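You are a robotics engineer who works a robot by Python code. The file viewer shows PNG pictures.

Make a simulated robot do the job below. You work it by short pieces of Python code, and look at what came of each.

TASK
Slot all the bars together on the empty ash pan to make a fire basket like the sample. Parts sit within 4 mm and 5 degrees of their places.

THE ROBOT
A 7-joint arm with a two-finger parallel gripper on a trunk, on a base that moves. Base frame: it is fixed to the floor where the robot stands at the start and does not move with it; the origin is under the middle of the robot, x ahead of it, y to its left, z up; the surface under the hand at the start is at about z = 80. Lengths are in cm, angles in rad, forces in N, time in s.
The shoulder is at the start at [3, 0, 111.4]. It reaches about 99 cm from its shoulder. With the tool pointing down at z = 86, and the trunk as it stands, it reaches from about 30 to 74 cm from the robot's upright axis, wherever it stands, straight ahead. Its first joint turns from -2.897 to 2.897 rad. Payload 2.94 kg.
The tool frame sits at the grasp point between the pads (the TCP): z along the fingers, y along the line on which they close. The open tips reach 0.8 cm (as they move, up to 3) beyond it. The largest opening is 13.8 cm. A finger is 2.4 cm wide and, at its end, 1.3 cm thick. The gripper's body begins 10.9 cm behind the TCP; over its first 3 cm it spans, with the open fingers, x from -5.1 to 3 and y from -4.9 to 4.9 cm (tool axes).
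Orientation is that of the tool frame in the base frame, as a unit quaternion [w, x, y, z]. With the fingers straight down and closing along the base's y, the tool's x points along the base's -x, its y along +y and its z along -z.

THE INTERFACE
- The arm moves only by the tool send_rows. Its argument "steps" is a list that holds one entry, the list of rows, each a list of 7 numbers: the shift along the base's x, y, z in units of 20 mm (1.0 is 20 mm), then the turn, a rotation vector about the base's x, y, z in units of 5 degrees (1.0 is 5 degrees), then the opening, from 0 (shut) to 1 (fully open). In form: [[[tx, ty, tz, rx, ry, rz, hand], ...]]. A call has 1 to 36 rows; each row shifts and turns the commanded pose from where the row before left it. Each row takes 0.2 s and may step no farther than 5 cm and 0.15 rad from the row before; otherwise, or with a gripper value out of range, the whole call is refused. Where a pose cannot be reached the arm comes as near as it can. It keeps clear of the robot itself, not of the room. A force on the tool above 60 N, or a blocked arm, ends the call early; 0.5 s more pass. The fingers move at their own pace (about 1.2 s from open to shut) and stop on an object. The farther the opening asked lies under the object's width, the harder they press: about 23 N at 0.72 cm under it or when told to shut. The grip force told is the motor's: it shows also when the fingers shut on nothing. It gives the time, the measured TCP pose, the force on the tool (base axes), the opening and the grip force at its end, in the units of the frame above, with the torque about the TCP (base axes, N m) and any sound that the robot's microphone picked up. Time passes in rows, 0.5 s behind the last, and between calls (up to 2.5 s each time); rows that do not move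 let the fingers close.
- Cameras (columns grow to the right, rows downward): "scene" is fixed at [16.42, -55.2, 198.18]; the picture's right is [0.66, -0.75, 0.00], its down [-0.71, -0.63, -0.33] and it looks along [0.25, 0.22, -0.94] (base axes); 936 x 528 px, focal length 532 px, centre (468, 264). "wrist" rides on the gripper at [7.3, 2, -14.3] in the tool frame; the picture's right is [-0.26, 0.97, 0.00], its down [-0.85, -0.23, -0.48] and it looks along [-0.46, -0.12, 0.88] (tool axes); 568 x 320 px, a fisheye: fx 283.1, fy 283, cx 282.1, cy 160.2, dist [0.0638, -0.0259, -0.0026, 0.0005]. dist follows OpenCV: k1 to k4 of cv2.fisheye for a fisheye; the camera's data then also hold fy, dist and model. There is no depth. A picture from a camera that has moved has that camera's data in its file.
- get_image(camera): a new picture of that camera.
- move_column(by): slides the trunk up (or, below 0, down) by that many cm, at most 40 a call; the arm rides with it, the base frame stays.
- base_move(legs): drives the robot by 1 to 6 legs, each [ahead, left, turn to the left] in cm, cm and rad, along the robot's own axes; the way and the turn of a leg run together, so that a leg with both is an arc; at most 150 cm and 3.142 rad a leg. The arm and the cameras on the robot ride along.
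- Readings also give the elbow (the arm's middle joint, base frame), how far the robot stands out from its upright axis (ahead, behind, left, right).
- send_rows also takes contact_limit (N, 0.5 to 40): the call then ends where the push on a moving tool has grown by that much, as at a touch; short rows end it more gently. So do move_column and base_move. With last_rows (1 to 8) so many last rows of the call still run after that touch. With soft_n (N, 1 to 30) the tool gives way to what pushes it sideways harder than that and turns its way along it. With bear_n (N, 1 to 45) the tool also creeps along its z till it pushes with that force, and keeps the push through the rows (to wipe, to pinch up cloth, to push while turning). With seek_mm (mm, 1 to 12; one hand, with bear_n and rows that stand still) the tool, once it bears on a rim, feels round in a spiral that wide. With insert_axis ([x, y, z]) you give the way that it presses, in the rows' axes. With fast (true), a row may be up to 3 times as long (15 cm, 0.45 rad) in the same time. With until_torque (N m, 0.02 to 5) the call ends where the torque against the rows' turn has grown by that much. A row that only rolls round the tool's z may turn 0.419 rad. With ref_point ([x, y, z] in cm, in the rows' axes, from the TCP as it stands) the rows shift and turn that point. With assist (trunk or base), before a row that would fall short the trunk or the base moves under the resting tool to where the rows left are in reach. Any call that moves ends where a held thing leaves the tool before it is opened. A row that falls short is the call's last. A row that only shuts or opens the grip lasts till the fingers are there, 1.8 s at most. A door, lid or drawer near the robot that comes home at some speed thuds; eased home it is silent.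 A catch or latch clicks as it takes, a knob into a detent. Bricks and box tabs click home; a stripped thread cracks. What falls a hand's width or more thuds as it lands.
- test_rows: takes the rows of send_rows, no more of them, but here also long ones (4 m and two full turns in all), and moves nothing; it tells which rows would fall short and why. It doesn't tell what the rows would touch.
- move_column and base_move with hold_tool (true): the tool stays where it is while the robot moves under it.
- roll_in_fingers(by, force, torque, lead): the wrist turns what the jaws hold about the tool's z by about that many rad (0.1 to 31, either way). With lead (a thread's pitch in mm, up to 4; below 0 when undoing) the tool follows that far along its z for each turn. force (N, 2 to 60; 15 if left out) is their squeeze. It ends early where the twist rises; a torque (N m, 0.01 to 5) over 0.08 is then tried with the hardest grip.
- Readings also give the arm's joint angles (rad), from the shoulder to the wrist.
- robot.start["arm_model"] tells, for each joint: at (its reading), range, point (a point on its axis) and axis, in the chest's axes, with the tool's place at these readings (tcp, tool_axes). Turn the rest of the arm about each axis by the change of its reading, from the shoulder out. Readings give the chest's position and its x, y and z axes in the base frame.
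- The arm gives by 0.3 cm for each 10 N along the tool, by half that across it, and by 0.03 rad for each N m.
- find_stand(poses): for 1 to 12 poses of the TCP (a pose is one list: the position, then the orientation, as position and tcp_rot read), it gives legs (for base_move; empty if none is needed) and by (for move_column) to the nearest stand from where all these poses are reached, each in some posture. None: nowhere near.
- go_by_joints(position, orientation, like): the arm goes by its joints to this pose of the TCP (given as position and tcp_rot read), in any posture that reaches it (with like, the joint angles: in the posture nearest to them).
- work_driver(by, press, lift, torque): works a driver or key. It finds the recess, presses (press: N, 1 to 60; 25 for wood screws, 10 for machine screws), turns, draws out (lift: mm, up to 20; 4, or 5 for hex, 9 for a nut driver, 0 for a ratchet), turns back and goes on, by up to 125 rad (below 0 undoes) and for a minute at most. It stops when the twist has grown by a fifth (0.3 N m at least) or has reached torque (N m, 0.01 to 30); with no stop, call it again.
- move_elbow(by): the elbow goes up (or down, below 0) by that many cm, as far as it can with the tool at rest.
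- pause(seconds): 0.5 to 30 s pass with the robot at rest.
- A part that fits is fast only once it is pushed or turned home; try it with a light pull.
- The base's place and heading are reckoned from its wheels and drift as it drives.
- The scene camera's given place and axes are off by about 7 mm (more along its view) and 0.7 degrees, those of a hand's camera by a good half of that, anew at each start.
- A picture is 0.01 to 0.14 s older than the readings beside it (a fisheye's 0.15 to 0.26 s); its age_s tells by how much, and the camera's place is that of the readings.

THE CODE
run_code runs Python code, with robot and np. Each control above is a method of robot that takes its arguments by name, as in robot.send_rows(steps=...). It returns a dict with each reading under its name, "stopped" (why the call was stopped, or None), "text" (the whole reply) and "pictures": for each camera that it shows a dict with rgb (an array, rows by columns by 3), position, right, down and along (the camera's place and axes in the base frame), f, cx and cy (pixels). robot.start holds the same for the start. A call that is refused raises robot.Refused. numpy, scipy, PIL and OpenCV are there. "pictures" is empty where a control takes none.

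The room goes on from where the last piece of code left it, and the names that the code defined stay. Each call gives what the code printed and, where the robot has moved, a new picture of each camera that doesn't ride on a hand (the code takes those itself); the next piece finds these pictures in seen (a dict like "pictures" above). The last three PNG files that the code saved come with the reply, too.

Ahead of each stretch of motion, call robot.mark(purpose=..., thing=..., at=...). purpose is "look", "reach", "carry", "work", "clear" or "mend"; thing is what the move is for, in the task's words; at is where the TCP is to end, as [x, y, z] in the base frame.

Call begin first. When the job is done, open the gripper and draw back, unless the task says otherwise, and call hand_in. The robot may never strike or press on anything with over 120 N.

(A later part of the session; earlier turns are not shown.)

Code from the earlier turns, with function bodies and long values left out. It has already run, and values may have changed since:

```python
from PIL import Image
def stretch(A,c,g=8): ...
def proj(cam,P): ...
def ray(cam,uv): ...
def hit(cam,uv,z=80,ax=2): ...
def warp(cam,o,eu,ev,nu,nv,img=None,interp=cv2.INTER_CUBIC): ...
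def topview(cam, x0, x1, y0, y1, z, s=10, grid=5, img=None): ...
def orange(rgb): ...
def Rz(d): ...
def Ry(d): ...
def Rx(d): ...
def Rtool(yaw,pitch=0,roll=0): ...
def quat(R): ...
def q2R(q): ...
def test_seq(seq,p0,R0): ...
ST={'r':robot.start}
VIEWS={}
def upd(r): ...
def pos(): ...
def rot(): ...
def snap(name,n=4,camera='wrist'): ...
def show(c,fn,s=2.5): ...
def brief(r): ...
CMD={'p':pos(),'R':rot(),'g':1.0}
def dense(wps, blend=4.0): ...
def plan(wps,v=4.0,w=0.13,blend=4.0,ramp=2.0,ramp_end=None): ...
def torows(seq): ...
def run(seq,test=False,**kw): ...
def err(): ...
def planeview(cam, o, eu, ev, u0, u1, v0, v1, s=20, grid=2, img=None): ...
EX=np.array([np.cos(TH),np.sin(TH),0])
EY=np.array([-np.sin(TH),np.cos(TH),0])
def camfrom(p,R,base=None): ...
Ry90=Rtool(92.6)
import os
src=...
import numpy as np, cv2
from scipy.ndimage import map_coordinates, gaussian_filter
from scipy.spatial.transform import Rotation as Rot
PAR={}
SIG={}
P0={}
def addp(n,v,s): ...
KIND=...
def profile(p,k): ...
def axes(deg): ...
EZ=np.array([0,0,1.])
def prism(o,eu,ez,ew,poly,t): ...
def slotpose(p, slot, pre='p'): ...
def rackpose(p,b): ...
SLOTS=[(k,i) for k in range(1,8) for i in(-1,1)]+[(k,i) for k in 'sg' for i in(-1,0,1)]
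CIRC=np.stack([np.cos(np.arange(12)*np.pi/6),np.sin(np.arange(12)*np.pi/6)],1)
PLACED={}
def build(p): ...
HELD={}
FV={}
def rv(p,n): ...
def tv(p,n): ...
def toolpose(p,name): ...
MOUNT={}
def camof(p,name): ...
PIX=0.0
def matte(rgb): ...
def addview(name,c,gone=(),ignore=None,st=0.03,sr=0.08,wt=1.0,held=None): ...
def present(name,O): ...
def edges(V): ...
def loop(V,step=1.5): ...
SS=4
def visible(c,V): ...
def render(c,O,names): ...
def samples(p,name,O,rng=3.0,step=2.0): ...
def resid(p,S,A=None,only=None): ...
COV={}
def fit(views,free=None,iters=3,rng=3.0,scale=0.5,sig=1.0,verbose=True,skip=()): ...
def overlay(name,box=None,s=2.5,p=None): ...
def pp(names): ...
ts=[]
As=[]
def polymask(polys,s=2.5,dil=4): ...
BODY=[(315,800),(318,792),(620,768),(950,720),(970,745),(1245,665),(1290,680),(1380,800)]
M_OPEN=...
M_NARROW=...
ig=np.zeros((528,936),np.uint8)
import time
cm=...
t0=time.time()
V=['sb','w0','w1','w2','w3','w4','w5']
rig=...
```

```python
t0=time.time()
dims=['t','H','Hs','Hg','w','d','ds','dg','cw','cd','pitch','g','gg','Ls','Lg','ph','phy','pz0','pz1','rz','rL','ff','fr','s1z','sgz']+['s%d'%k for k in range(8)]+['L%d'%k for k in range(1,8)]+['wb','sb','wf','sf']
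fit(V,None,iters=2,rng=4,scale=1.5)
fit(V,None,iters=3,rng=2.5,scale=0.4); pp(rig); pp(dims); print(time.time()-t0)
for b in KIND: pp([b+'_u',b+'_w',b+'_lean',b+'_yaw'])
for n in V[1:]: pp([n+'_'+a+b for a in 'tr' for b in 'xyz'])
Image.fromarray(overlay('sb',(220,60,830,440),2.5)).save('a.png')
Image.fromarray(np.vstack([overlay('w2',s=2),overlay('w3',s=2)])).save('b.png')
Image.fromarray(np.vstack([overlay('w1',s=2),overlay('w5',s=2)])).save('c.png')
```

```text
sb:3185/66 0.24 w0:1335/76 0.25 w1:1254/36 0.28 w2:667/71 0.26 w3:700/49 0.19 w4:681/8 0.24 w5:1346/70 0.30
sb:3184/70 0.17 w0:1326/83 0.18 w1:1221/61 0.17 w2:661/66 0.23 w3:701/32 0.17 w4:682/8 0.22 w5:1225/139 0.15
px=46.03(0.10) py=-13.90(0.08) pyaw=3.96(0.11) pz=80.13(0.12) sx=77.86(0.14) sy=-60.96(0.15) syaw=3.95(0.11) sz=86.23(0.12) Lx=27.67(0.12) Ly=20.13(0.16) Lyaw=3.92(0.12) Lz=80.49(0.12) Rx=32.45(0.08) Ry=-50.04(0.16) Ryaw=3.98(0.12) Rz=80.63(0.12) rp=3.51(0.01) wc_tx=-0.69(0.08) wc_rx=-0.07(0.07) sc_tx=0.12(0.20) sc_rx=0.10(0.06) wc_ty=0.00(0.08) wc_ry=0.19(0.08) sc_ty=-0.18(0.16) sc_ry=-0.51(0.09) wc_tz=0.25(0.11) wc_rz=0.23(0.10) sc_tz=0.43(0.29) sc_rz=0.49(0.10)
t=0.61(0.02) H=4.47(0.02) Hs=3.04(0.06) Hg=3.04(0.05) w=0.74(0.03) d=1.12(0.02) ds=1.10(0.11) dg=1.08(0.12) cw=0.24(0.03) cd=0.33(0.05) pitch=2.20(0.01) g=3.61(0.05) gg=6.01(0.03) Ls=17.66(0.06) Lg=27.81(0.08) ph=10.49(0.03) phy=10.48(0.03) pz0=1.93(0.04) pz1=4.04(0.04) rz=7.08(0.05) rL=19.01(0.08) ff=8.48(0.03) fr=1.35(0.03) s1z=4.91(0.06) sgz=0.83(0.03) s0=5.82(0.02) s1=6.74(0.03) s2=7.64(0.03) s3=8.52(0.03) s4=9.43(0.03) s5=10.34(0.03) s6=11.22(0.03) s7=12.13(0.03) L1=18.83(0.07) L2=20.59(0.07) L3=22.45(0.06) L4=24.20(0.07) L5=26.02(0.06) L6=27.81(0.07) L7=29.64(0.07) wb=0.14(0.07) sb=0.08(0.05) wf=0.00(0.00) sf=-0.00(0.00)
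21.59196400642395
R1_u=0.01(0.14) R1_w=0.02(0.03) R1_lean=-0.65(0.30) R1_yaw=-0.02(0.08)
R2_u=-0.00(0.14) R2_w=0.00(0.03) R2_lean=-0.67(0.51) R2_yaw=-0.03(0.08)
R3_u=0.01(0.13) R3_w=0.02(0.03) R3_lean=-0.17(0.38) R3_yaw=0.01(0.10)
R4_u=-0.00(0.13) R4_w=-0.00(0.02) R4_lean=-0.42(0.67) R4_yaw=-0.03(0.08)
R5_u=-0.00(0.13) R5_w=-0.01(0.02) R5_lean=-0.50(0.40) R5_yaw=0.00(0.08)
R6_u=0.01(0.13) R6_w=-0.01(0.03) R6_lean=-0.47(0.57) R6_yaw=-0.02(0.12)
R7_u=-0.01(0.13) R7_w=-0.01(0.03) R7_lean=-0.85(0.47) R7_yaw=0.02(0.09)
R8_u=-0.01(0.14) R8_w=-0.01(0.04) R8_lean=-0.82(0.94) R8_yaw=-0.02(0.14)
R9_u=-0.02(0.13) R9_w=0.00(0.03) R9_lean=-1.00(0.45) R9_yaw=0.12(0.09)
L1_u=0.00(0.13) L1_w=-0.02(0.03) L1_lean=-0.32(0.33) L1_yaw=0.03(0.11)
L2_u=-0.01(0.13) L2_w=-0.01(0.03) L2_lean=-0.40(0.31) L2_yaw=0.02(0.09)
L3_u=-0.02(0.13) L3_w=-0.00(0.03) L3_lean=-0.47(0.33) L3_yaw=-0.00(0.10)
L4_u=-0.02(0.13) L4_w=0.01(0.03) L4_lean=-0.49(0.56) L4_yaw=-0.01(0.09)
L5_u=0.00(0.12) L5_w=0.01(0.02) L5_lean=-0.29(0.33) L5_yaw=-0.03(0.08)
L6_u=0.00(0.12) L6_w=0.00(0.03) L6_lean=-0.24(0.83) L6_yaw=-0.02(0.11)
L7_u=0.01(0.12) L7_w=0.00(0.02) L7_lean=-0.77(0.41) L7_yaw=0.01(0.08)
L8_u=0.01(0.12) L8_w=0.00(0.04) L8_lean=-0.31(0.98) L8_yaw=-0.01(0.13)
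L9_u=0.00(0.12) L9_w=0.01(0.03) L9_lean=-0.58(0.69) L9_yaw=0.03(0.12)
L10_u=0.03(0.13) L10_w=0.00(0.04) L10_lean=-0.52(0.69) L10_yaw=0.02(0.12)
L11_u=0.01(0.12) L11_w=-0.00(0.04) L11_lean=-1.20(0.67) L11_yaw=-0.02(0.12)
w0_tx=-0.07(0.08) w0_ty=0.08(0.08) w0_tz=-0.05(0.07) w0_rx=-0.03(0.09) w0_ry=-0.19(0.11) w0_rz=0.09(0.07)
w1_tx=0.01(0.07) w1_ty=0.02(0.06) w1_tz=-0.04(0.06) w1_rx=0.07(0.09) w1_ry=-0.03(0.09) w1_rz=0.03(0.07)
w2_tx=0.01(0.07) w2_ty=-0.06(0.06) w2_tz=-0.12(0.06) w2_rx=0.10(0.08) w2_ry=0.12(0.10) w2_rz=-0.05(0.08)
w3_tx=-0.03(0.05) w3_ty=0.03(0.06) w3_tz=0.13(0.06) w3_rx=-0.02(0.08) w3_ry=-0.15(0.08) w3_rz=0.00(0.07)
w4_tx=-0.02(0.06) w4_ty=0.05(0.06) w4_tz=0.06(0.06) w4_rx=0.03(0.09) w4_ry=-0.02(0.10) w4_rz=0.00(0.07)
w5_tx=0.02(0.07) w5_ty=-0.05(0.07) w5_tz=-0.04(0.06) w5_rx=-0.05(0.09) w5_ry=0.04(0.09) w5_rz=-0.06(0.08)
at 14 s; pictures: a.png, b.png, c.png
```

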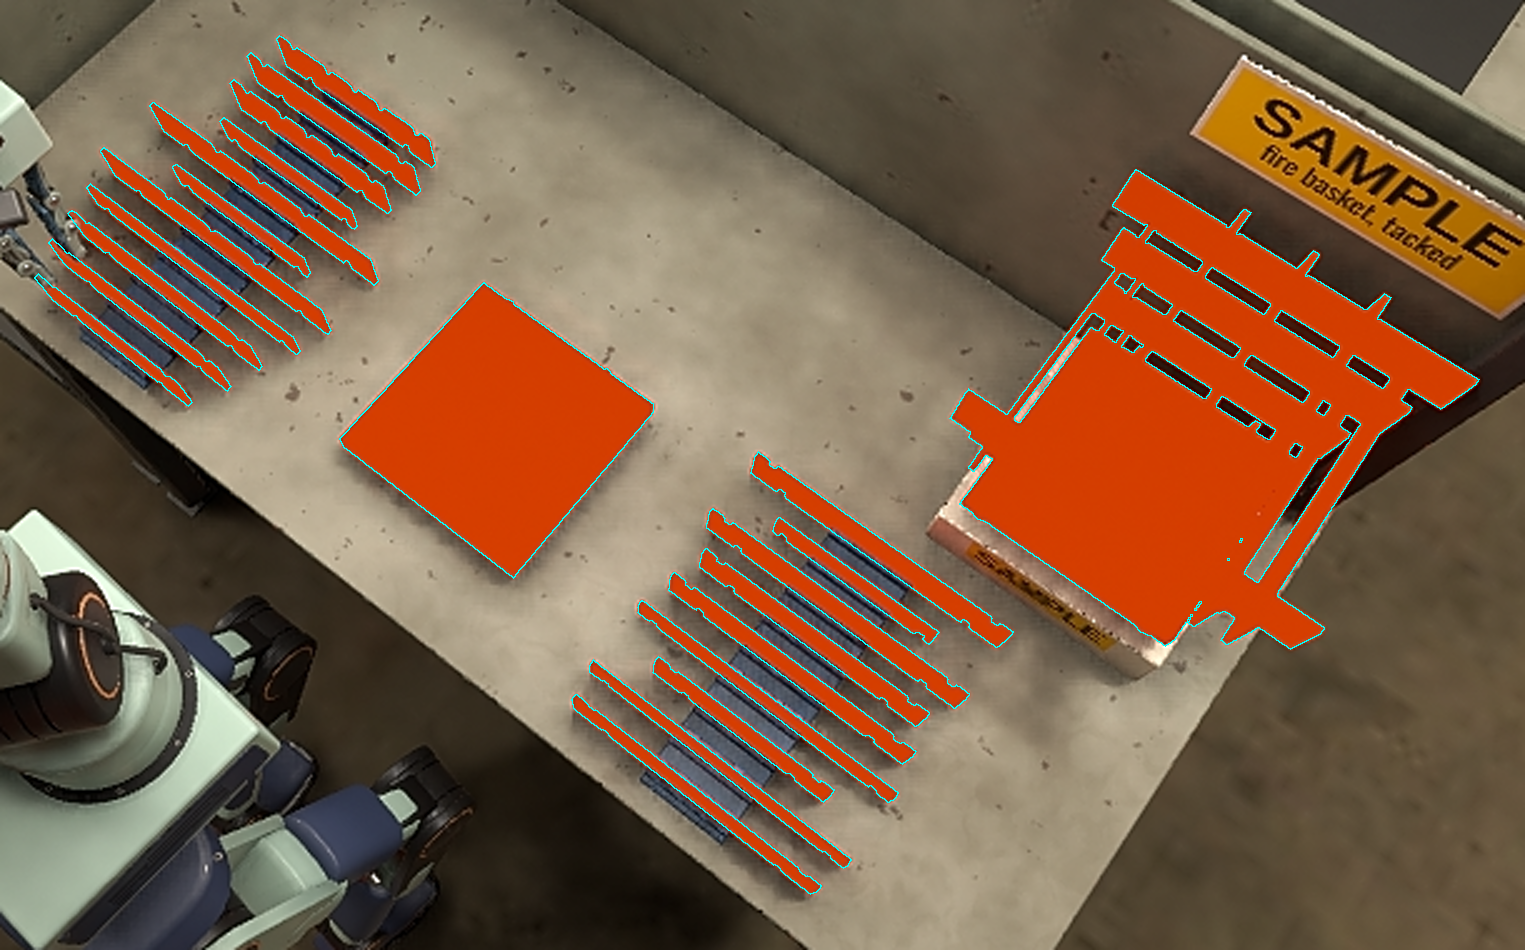

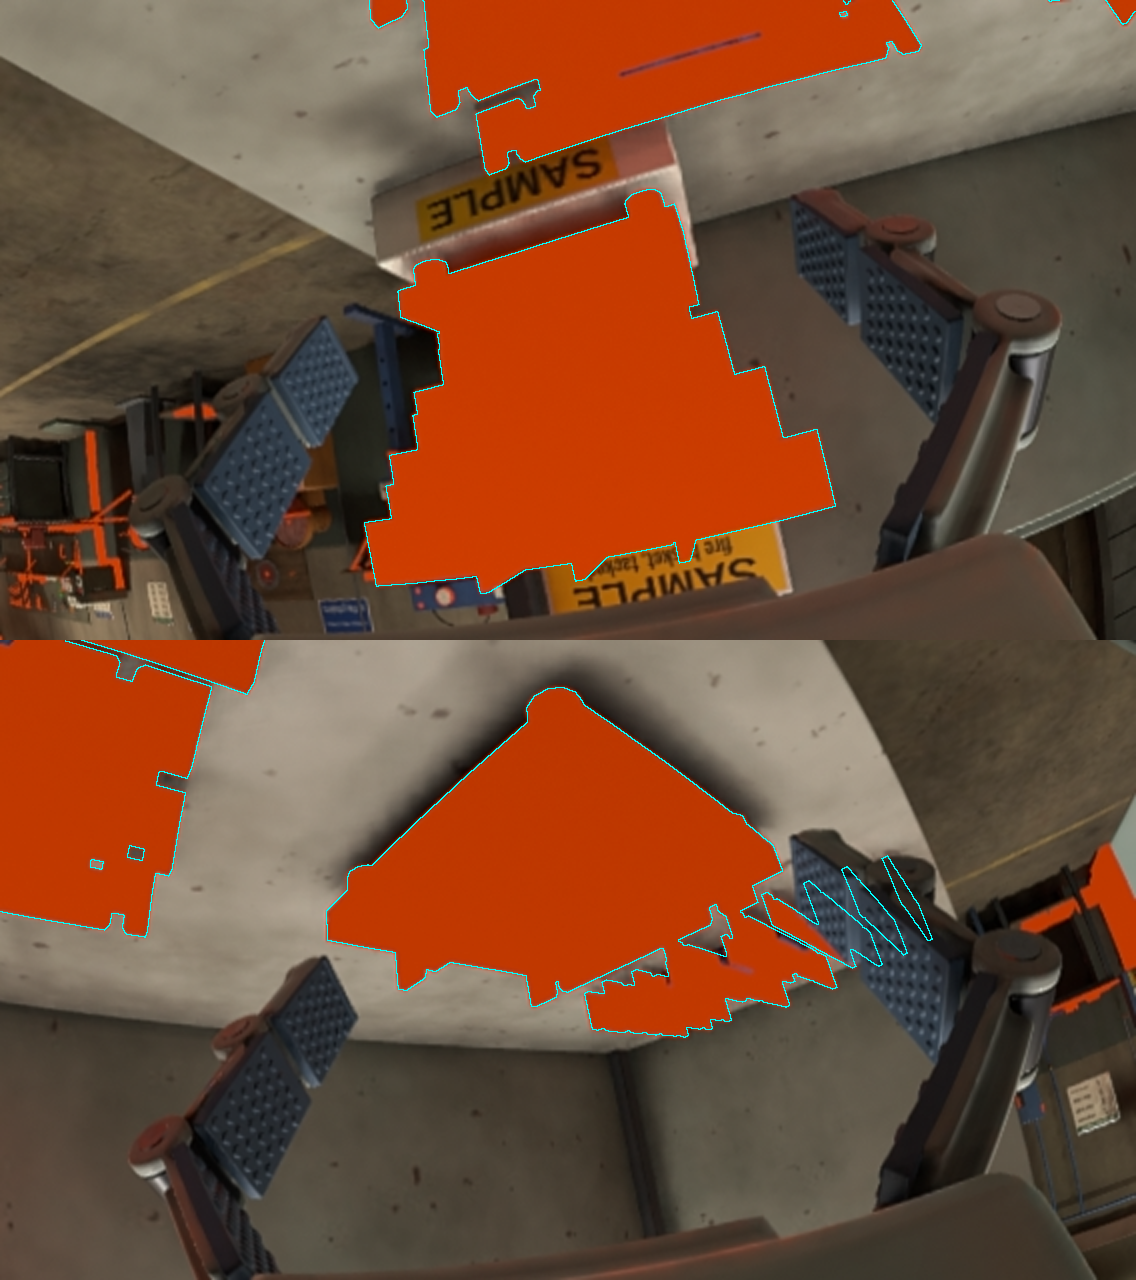

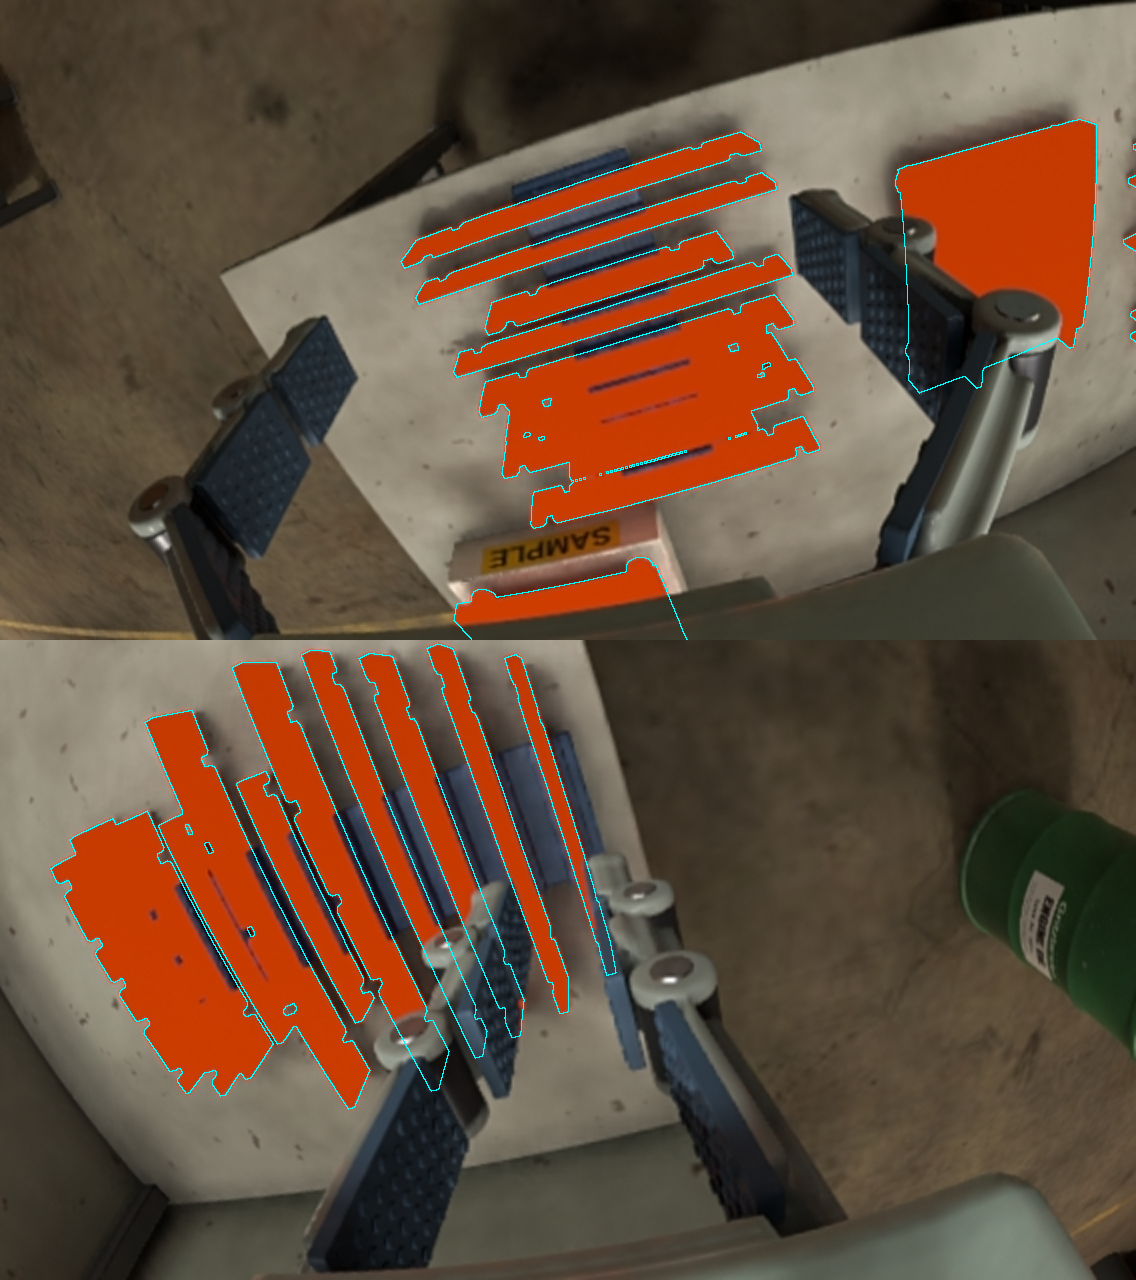

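```python
def zoom(rgb,box,s,step=10):
    x0,y0,x1,y1=box
    im=cv2.resize(rgb[y0:y1,x0:x1],None,fx=s,fy=s,interpolation=cv2.INTER_CUBIC)
    im=(255*(im/255.)**0.7).astype(np.uint8)
    for x in range(int(np.ceil(x0/step))*step,x1,step):
        cv2.putText(im,str(x),(int((x-x0+.5)*s)-12,12),0,0.4,(255,255,0),1)
        for y in range(int(np.ceil(y0/step))*step,y1,step): cv2.circle(im,(int((x-x0+.5)*s),int((y-y0+.5)*s)),1,(0,255,0),-1)
    for y in range(int(np.ceil(y0/step))*step,y1,step): cv2.putText(im,str(y),(0,int((y-y0+.5)*s)+4),0,0.4,(255,255,0),1)
    return im
Image.fromarray(zoom(VIEWS['w4']['rgb'],(180,95,370,245),8)).save('a.png')
Image.fromarray(zoom(VIEWS['w3']['rgb'],(80,145,200,290),8)).save('b.png')
Image.fromarray(zoom(VIEWS['w2']['rgb'],(380,80,510,225),8)).save('c.png')
```

```text
at 14 s; pictures: a.png, b.png, c.png
```

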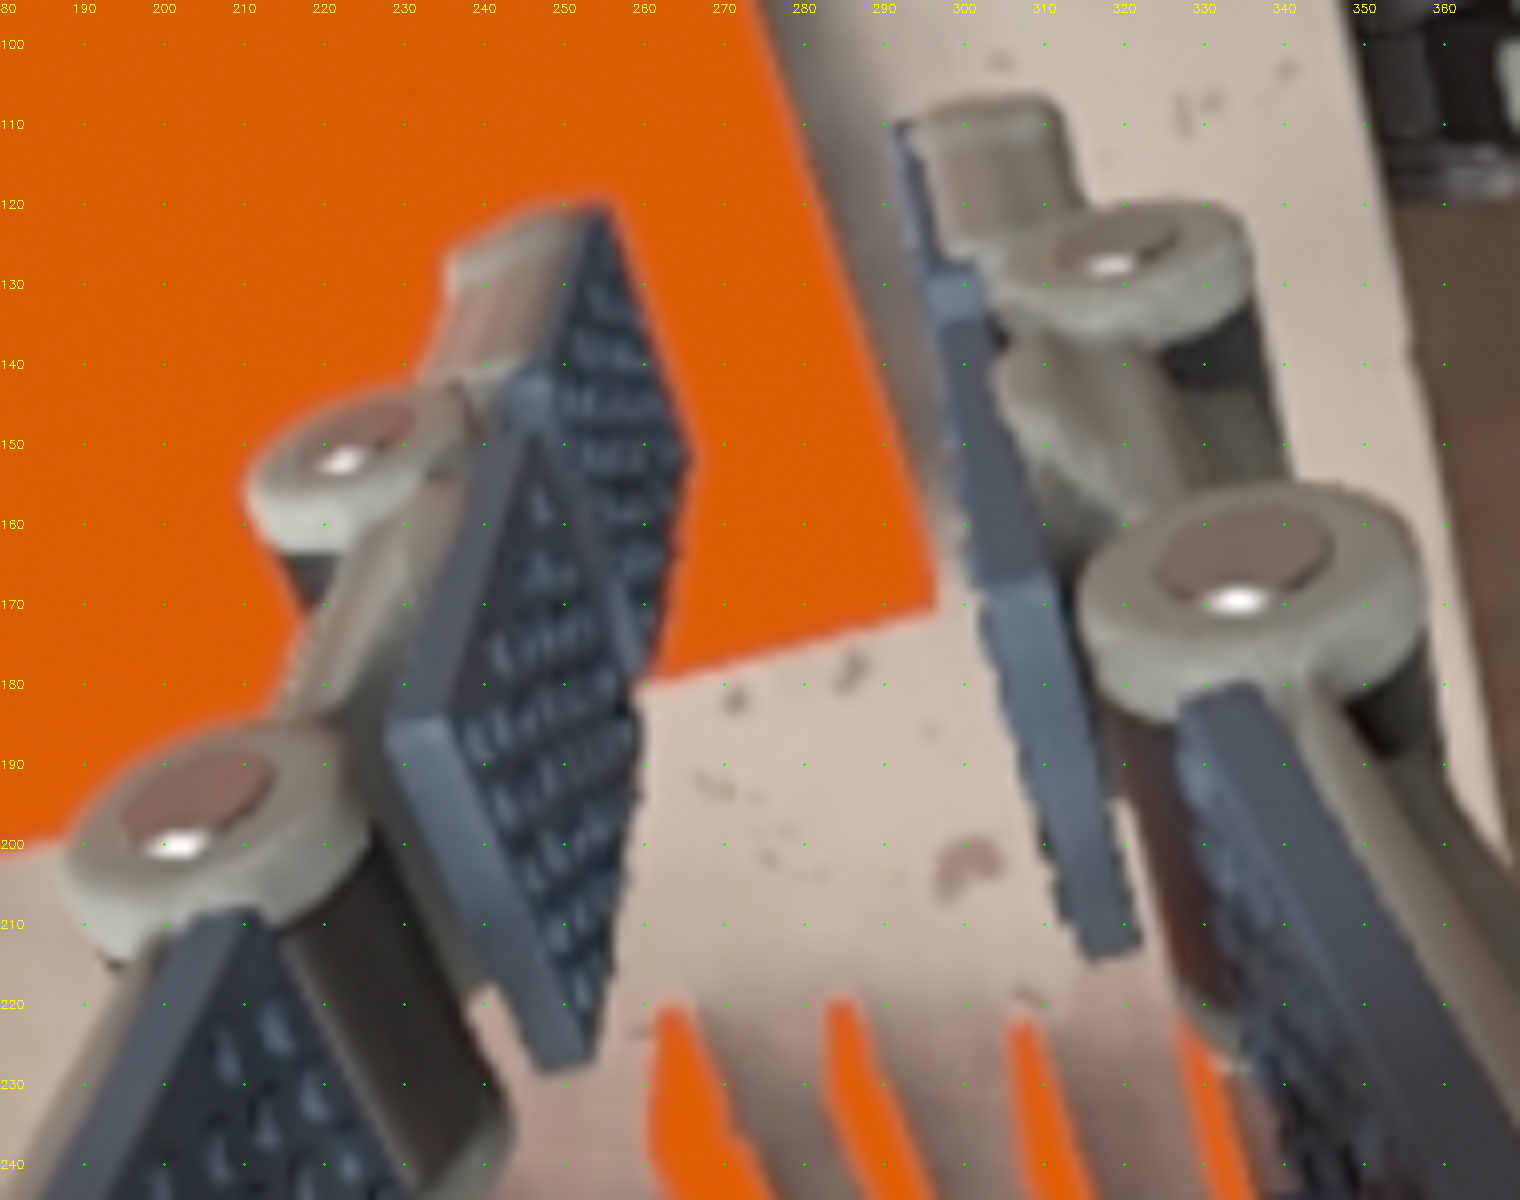

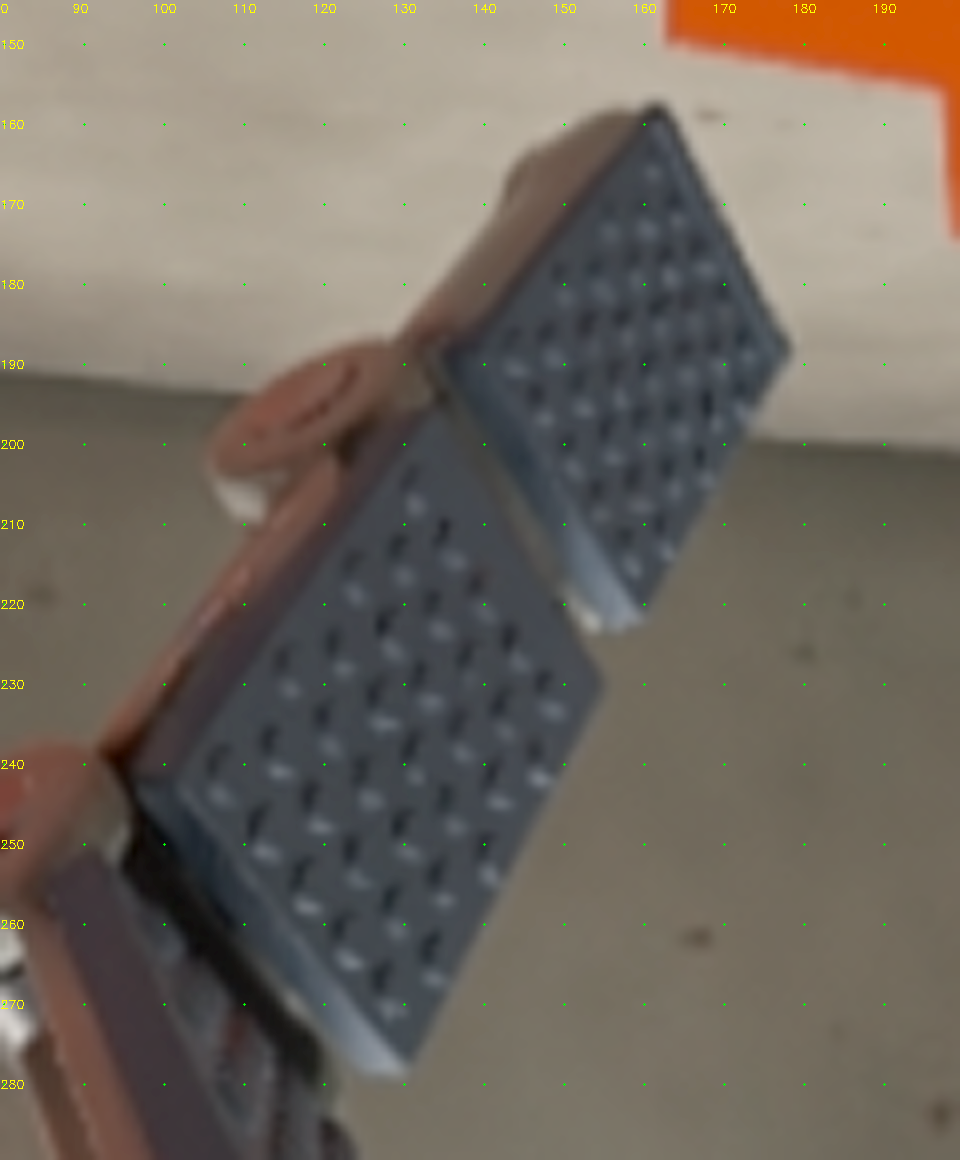

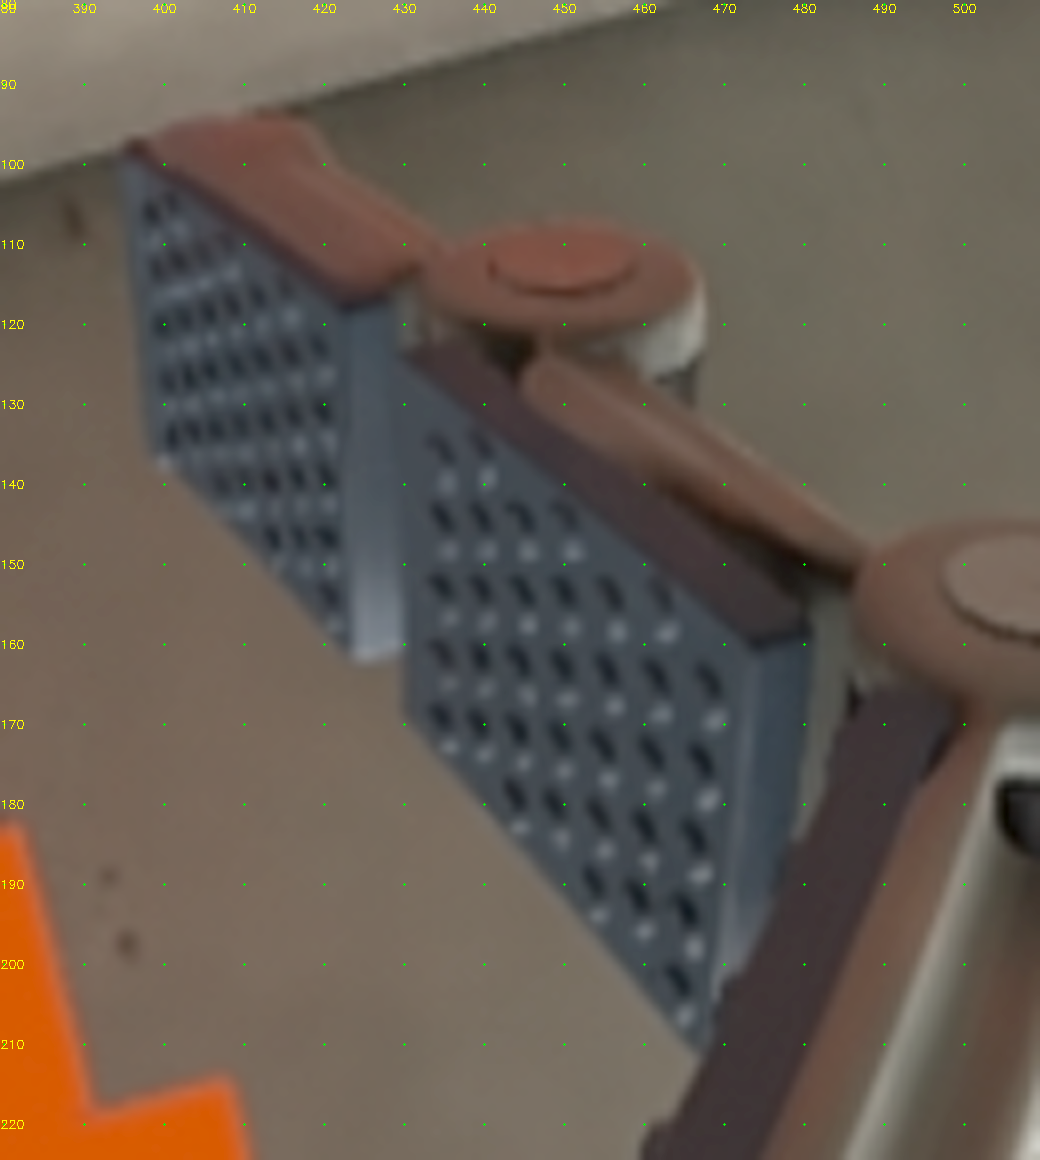

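```python
from scipy.optimize import least_squares
def toolcam(dt=None,dr=None):
    dt=tv(PAR,'wc_t') if dt is None else dt
    A=(rv(PAR,'wc_r') if dr is None else Rot.from_rotvec(dr,degrees=True).as_matrix())@MOUNT['A']; c={k:FV['w4'][k] for k in('f','fy','cx','cy','dist','model')}
    c['position']=MOUNT['t']+dt; c['right'],c['down'],c['along']=A.T; return c
tc=toolcam(); print(tc['position'])
obs={'o_tip':[(-1,1,162.6,157.6),(-1,-1,178.6,188.3),(1,1,394.4,98),(1,-1,398,136.5)],
     'o_base':[(-1,1,137.3,189),(-1,-1,159.8,222),(1,1,422.3,118.5),(1,-1,423.6,162)],
     'o_mid':[(-1,1,101,242.5),(-1,-1,130.5,278.5),(1,1,473,160.5),(1,-1,467,211.5)],
     'n_tip':[(-1,1,255.5,119.5),(-1,-1,266,152),(1,1,291,110)],
     'n_mid':[(-1,1,235,184.5),(-1,-1,253.3,227.3),(1,1,302.7,168),(1,-1,314.5,214.8)]}
for k,L in obs.items(): print(k,[hit(tc,np.array([u,v]),1.2*sx,0).round(2).tolist() for sy,sx,u,v in L])
def f(x):
    c=toolcam(np.array([x[0],x[1],PAR['wc_tz']])); r=[]
    for i,(k,L) in enumerate(obs.items()):
        for sy,sx,u,v in L: r+=list(proj(c,[sx*x[2],sy*x[3+2*i],x[4+2*i]])-[u,v])
    r.append((x[3]-6.9)*100)
    return np.array(r)
s=least_squares(f,[0,0,1.2,6.9,.8,6.9,-2,6.9,-5,1.1,2.5,1.1,-3]); print(s.x,np.abs(s.fun).max(),s.fun.std())
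for nm,uv in dict(tipR=(311,107),jR_in=(301,128),jR_out=(336,125),jR_c=(319,124.5),j2_in=(315,170),j2_out=(358,168),j2c=(335,163.5),jL_out=(210,156),jLc=(224,150)).items(): print(nm,hit(tc,np.array(uv,float),1.2,0))
```

```text
[  6.599   1.922 -13.999]
o_tip [[1.2, -7.09, 0.53], [-1.2, -7.17, 0.69], [1.2, 6.82, 0.45], [-1.2, 6.81, 0.51]]
o_base [[1.2, -7.26, -2.85], [-1.2, -7.25, -2.67], [1.2, 6.92, -2.86], [-1.2, 6.97, -2.69]]
o_mid [[1.2, -7.22, -6.85], [-1.2, -7.34, -6.71], [1.2, 6.99, -6.84], [-1.2, 7.08, -6.69]]
n_tip [[1.2, -1.26, 2.67], [-1.2, -1.31, 2.77], [1.2, 1.03, 2.69]]
n_mid [[1.2, -1.49, -4.64], [-1.2, -1.54, -4.55], [1.2, 1.27, -4.6], [-1.2, 1.22, -4.58]]
[-0.756  0.121  1.153  6.9    0.402  7.032 -2.877  7.102 -6.832  1.146  2.586  1.368 -4.68 ] 1.3122237788497273 0.4370772840460678
tipR [1.2   2.258 2.289]
jR_in [ 1.2    1.451 -0.599]
jR_out [ 1.2    3.155 -1.313]
jR_c [ 1.2    2.378 -0.729]
j2_in [ 1.2    1.711 -4.963]
j2_out [ 1.2    3.217 -5.525]
j2c [ 1.2    2.493 -4.844]
jL_out [ 1.2   -3.429 -1.172]
jLc [ 1.2   -2.693 -0.873]
at 14 s; pictures: none, as the robot has not moved
```

```python
for n,v,s in[('wc_tx',-0.73,.08),('wc_ty',0.12,.03),('wc_tz',0.45,.12)]: P0[n]=v; SIG[n]=s
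for b in KIND:
    SIG[b+'_u']=0.03; SIG[b+'_w']=0.02; SIG[b+'_lean']=0.3; SIG[b+'_yaw']=0.05
_samples=samples
def samples(p,name,O,rng=3.0,step=2.0):
    s=_samples(p,name,O,rng,step); A=np.vstack(list(O.values())); X=A[s['IA']]+(A[s['IB']]-A[s['IA']])*s['T'][:,None]
    ok=np.ones(len(X),bool)
    for r in 'LR':
        ex,ey=axes(p[r+'yaw']); d=X-np.array([p[r+'x'],p[r+'y'],p[r+'z']])
        ok&=~(np.char.startswith(s['OB'],r)&(np.abs(d@ey)<6.0)&(d[:,2]<1.5))
    for k in('IA','IB','T','OB','tgt','nr'): s[k]=s[k][ok]
    return s
def fingermask(o,dil=3):
    tc=toolcam(); m=polymask([BODY],dil=0)
    for sy in(-1,1):
        a=o/2
        for pts in([(a-.05,3.1),(a+1.45,3.1),(a+1.45,-1),(a-.05,-1)],[(a-.05,.3),(a+1.6,.3),(a+2.4,-.4),(a+2.4,-5.9),(a-.05,-5.9)],[(a+.2,-5),(a+2.4,-5),(5,-11),(1.8,-11)]):
            P=np.array([[sx*1.35,sy*y,z] for y,z in pts for sx in(-1,1)])
            cv2.fillConvexPoly(m,cv2.convexHull(np.round(proj(tc,P)).astype(np.int32)),1)
    return cv2.dilate(m,np.ones((2*dil+1,2*dil+1),np.uint8))
fit(V,None,iters=3,rng=2.0,scale=0.4); pp(rig); pp(dims)
for n in V[1:]: pp([n+'_'+a+b for a in 'tr' for b in 'xyz'])
print([round(PAR[b+'_lean'],2) for b in KIND])
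im=VIEWS['w4']['rgb'].copy(); im[fingermask(2.21)>0]//=2; Image.fromarray(im).resize((1136,640)).save('a.png')
for n,(p,R) in cm.items():
    tp,Rt=toolpose(PAR,n); print(n,tp-p,Rot.from_matrix(Rt@R.T).as_rotvec(degrees=True))
```

```text
sb:2746/80 0.13 w0:1154/124 0.15 w1:1069/88 0.16 w2:656/69 0.24 w3:704/28 0.19 w4:568/14 0.18 w5:1032/179 0.14
px=45.94(0.07) py=-13.85(0.07) pyaw=4.03(0.10) pz=80.13(0.10) sx=77.81(0.12) sy=-60.79(0.11) syaw=4.00(0.10) sz=86.19(0.10) Lx=27.55(0.09) Ly=20.11(0.10) Lyaw=4.04(0.10) Lz=80.48(0.10) Rx=32.42(0.06) Ry=-49.95(0.06) Ryaw=4.05(0.09) Rz=80.62(0.10) rp=3.51(0.01) wc_tx=-0.72(0.05) wc_rx=-0.07(0.07) sc_tx=0.16(0.19) sc_rx=0.13(0.06) wc_ty=0.11(0.03) wc_ry=0.19(0.07) sc_ty=-0.15(0.14) sc_ry=-0.49(0.09) wc_tz=0.36(0.08) wc_rz=0.17(0.10) sc_tz=0.26(0.27) sc_rz=0.56(0.09)
t=0.59(0.02) H=4.44(0.02) Hs=3.06(0.04) Hg=3.03(0.04) w=0.74(0.03) d=1.12(0.02) ds=1.10(0.11) dg=1.09(0.11) cw=0.27(0.04) cd=0.32(0.05) pitch=2.21(0.01) g=3.61(0.05) gg=6.00(0.03) Ls=17.61(0.05) Lg=27.77(0.07) ph=10.47(0.03) phy=10.46(0.02) pz0=1.93(0.04) pz1=4.03(0.04) rz=7.07(0.05) rL=18.99(0.08) ff=8.47(0.03) fr=1.34(0.03) s1z=4.89(0.06) sgz=0.84(0.03) s0=5.81(0.02) s1=6.74(0.03) s2=7.63(0.03) s3=8.53(0.03) s4=9.42(0.02) s5=10.32(0.03) s6=11.20(0.02) s7=12.11(0.03) L1=18.80(0.07) L2=20.56(0.06) L3=22.40(0.06) L4=24.16(0.06) L5=25.99(0.06) L6=27.76(0.06) L7=29.59(0.07) wb=0.15(0.07) sb=0.12(0.05) wf=-0.00(0.00) sf=-0.00(0.00)
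w0_tx=-0.09(0.07) w0_ty=0.03(0.06) w0_tz=-0.04(0.07) w0_rx=-0.02(0.09) w0_ry=-0.17(0.11) w0_rz=0.10(0.06)
w1_tx=-0.00(0.06) w1_ty=-0.00(0.06) w1_tz=-0.04(0.06) w1_rx=0.06(0.08) w1_ry=-0.04(0.08) w1_rz=0.04(0.07)
w2_tx=-0.05(0.06) w2_ty=-0.05(0.06) w2_tz=-0.13(0.06) w2_rx=0.14(0.07) w2_ry=0.16(0.10) w2_rz=-0.04(0.08)
w3_tx=-0.00(0.04) w3_ty=0.01(0.05) w3_tz=0.14(0.05) w3_rx=0.00(0.07) w3_ry=-0.12(0.08) w3_rz=0.04(0.06)
w4_tx=0.02(0.05) w4_ty=0.09(0.06) w4_tz=0.07(0.05) w4_rx=0.08(0.09) w4_ry=-0.04(0.10) w4_rz=0.01(0.06)
w5_tx=0.03(0.07) w5_ty=-0.05(0.07) w5_tz=-0.03(0.06) w5_rx=-0.06(0.09) w5_ry=0.03(0.09) w5_rz=-0.03(0.07)
[np.float64(0.03), np.float64(-0.08), np.float64(0.21), np.float64(-0.04), np.float64(-0.03), np.float64(-0.03), np.float64(-0.17), np.float64(-0.07), np.float64(-0.2), np.float64(-0.17), np.float64(-0.03), np.float64(-0.04), np.float64(0.03), np.float64(0.02), np.float64(0.07), np.float64(-0.12), np.float64(-0.01), np.float64(0.03), np.float64(0.04), np.float64(-0.14)]
w1 [ 0.097 -0.095 -0.005] [ 0.086 -0.06   0.005]
w2 [ 0.188 -0.285 -0.032] [0.389 0.276 0.216]
w3 [ 0.074 -0.16  -0.124] [0.042 0.081 0.137]
w4 [ 0.079 -0.079 -0.203] [-0.101 -0.054 -0.337]
w5 [ 0.118 -0.26  -0.296] [-0.301  0.101 -0.256]
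at 14 s; pictures: a.png
```

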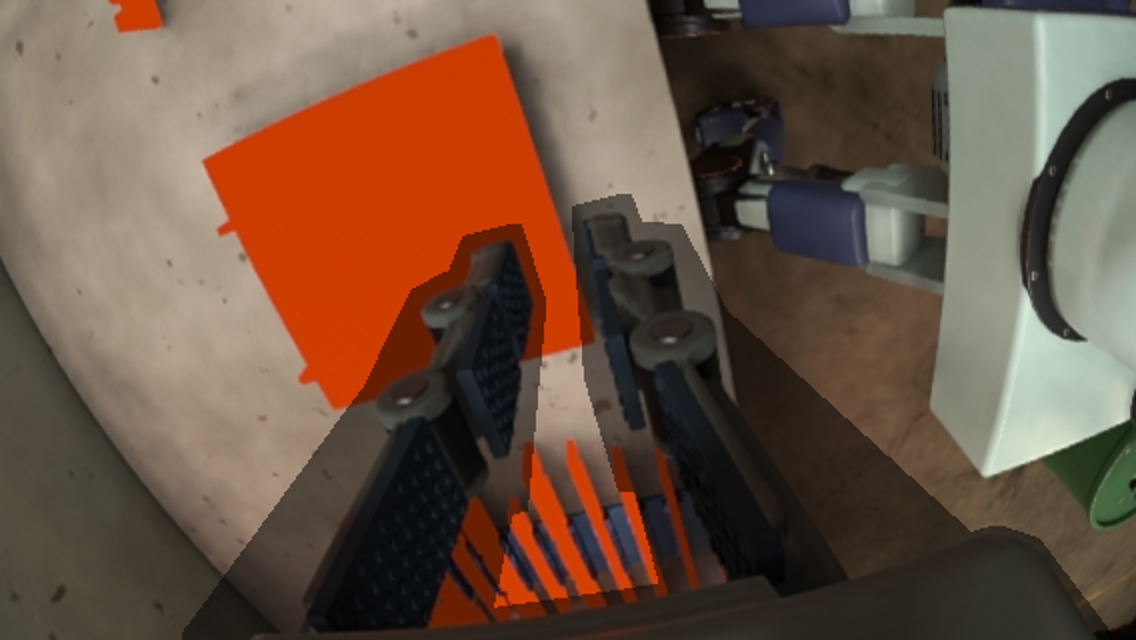

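```python
GONE=set(); NV=[0]; TIP=2.8; GO=1.7/13.8
def look(tag,held=None,free_extra=(),st=0.12,sr=0.2,setcmd=True,rng=3.0,verbose=True):
    NV[0]+=1; n='v%d%s'%(NV[0],tag); c=snap(n,3)
    Rc=Rot.from_matrix(np.stack([c['right'],c['down'],c['along']],1)@MOUNT['A'].T).as_matrix(); pc=c['position']-Rc@MOUNT['t']
    v=dict(c); v['tcp']=(pc+c['tcp'])/2; v['R']=Rot.from_matrix([Rc,c['R']]).mean().as_matrix()
    hn=None
    if held is not None:
        hn='h%d'%NV[0]; k=KIND[held]; HELD[hn]=(n,k)
        addp(hn+'u',GRIP['u'],.1); addp(hn+'w',0,.05); addp(hn+'z',GRIP['z'],.12); addp(hn+'tilt',GRIP['tilt'],.5)
    addview(n,v,gone=set(GONE),ignore=fingermask(ST['r']['opening']),st=st,sr=sr,held=hn)
    FV[n]['cmd']=(CMD['p'].copy(),CMD['R'].copy()); FV[n]['read']=(pos(),rot())
    fr=[n+'_'+a+b for a in 'tr' for b in 'xyz']+list(free_extra)+([hn+a for a in('u','w','z','tilt')] if hn else [])
    fit([n],fr,iters=1,rng=rng,scale=1.0,verbose=False); fit([n],fr,iters=2,rng=1.75,scale=0.4,verbose=verbose)
    tp,R=toolpose(PAR,n)
    if verbose:
        print(n,'fit-read',tp-v['tcp'],Rot.from_matrix(R@v['R'].T).as_rotvec(degrees=True),'fit-cmd',tp-CMD['p'],Rot.from_matrix(R@CMD['R'].T).as_rotvec(degrees=True))
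        if hn: pp([hn+a for a in('u','w','z','tilt')])
        if free_extra: pp(free_extra)
    if setcmd: CMD['p']=tp; CMD['R']=R
    return n
def height(k): return PAR['Hg'] if k=='g' else PAR['Hs'] if k=='s' else PAR['H']
def depth(k): return 1.7 if k in('g','s') else 2.2
def grasp_pose(b):
    o,eu,ez,ew=rackpose(PAR,b); k=KIND[b]
    return o+EZ*(height(k)-depth(k)+TIP),Rtool(90+PAR[b[0]+'yaw'])
CMD['p'],CMD['R']=toolpose(PAR,'w5')
pg,Rg=grasp_pose('L1'); print(pg)
robot.mark(purpose='reach',thing='first bottom bar (left rack)',at=[float(x) for x in pg])
r=run(plan([(pg+EZ*3.4,Rg,GO)])); brief(r)
n=look('g'); print('to target',pg-CMD['p'])
Image.fromarray(overlay(n)).save('a.png')
```

```text
[27.542 20.112 85.528]
{'stopped': None, 'time_s': 15.2, 'position': [27.61, 20.39, 89.16], 'tcp_rot': [-0.001, 0.732, -0.681, 0.0], 'contact_force': [-0.4, -0.1, -0.8], 'torque': [-0.02, -0.02, 0.01], 'opening': 1.75, 'finger_force': 0.0}
v1g:766/171 0.13
v1g fit-read [0.032 0.048 0.063] [-0.069  0.     0.034] fit-cmd [-0.008  0.23   0.266] [ 0.055 -0.064  0.066]
to target [ 0.008 -0.23  -3.666]
at 15 s; pictures: scene, a.png
```

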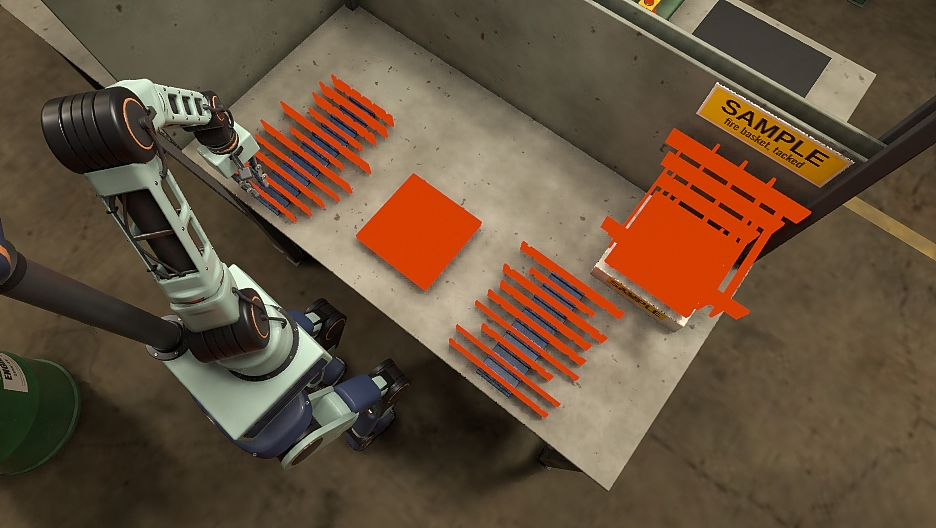

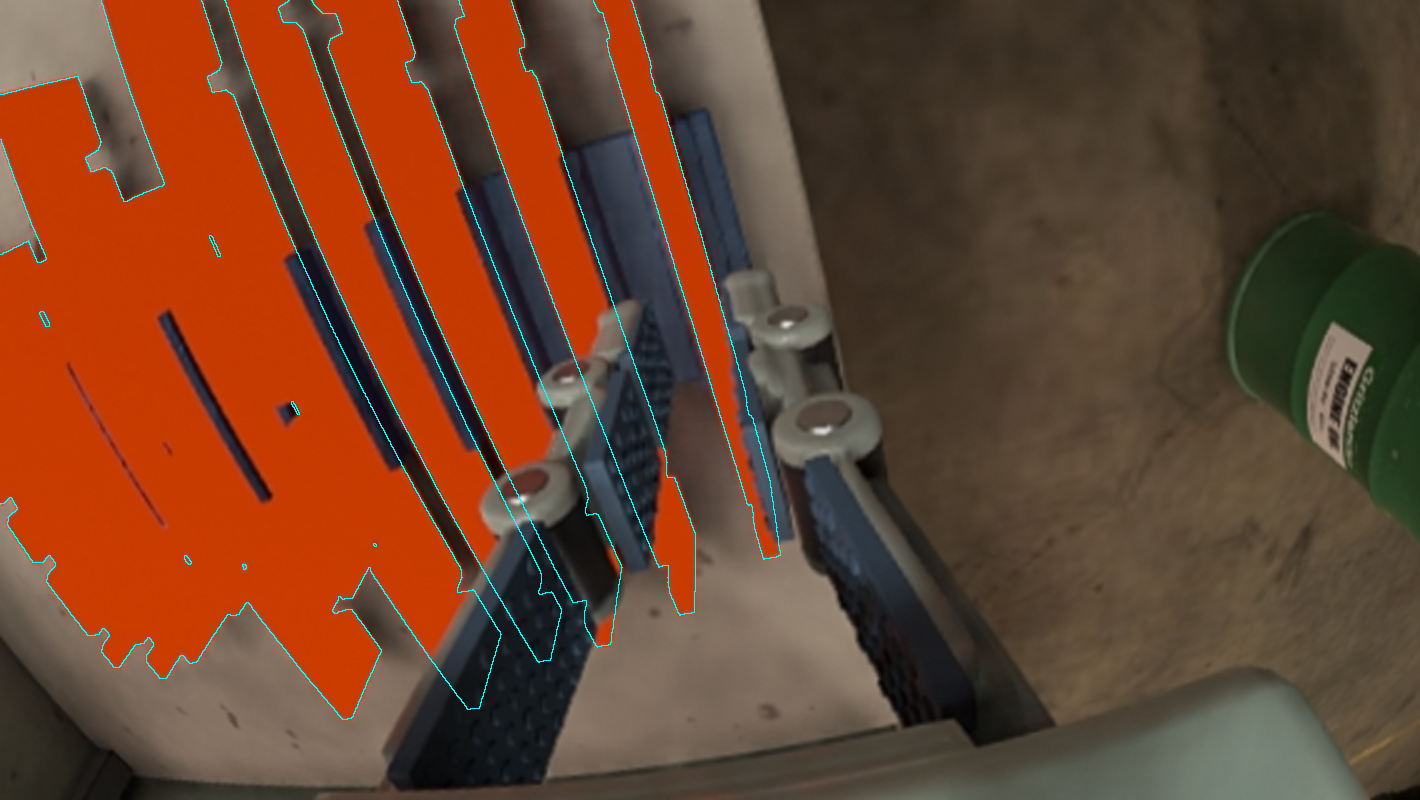

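```python
seq=plan([(pg,Rg,GO)],v=1.5,ramp=1.0)
r=run(seq+[(pg,Rg,GO),(pg,Rg,0.0)],contact_limit=12); print(r['text'])
GRIP=dict(u=0,z=height(1)-depth(1)+TIP,tilt=0)
n=look('c',setcmd=False); print('tcp-target',toolpose(PAR,n)[0]-pg)
Image.fromarray(overlay(n)).save('a.png')
```

```text
time_s: 17.8
position: [27.48, 20.11, 85.45]
tcp_rot: [-0.001, 0.732, -0.681, 0.0]
contact_force: [0.6, 0.7, -0.1]
mean force: [-0.03, -0.23, -0.14]
torque: [0.0, 0.01, 0.0]
opening: 0.6
finger_force: 22.6
joint angles: [-0.983, 0.478, -0.026, 2.164, 0.026, 0.496, -0.702]
elbow: [15.78, 3.89, 141.52]
joints allow a turn about the tool's z of: [4.538, -3.316]
trunk travel left (down, up): [-33.4, 12.0]
robot x, y, heading: [2.1, -12.28, -0.0]
stands out: [30.8, 28.3, 37.6, 28.3]
chest position: [1.95, -12.17, 111.4]
chest axes: [[1.0, 0.002, 0.0], [-0.002, 1.0, 0.0], [0.0, 0.0, 1.0]]
v2c:603/138 0.19
v2c fit-read [-0.03   0.146 -0.162] [ 0.172  0.026 -0.025] fit-cmd [-0.035  0.067 -0.268] [ 0.252 -0.099  0.02 ]
tcp-target [-0.035  0.067 -0.268]
at 18 s; pictures: scene, a.png
```

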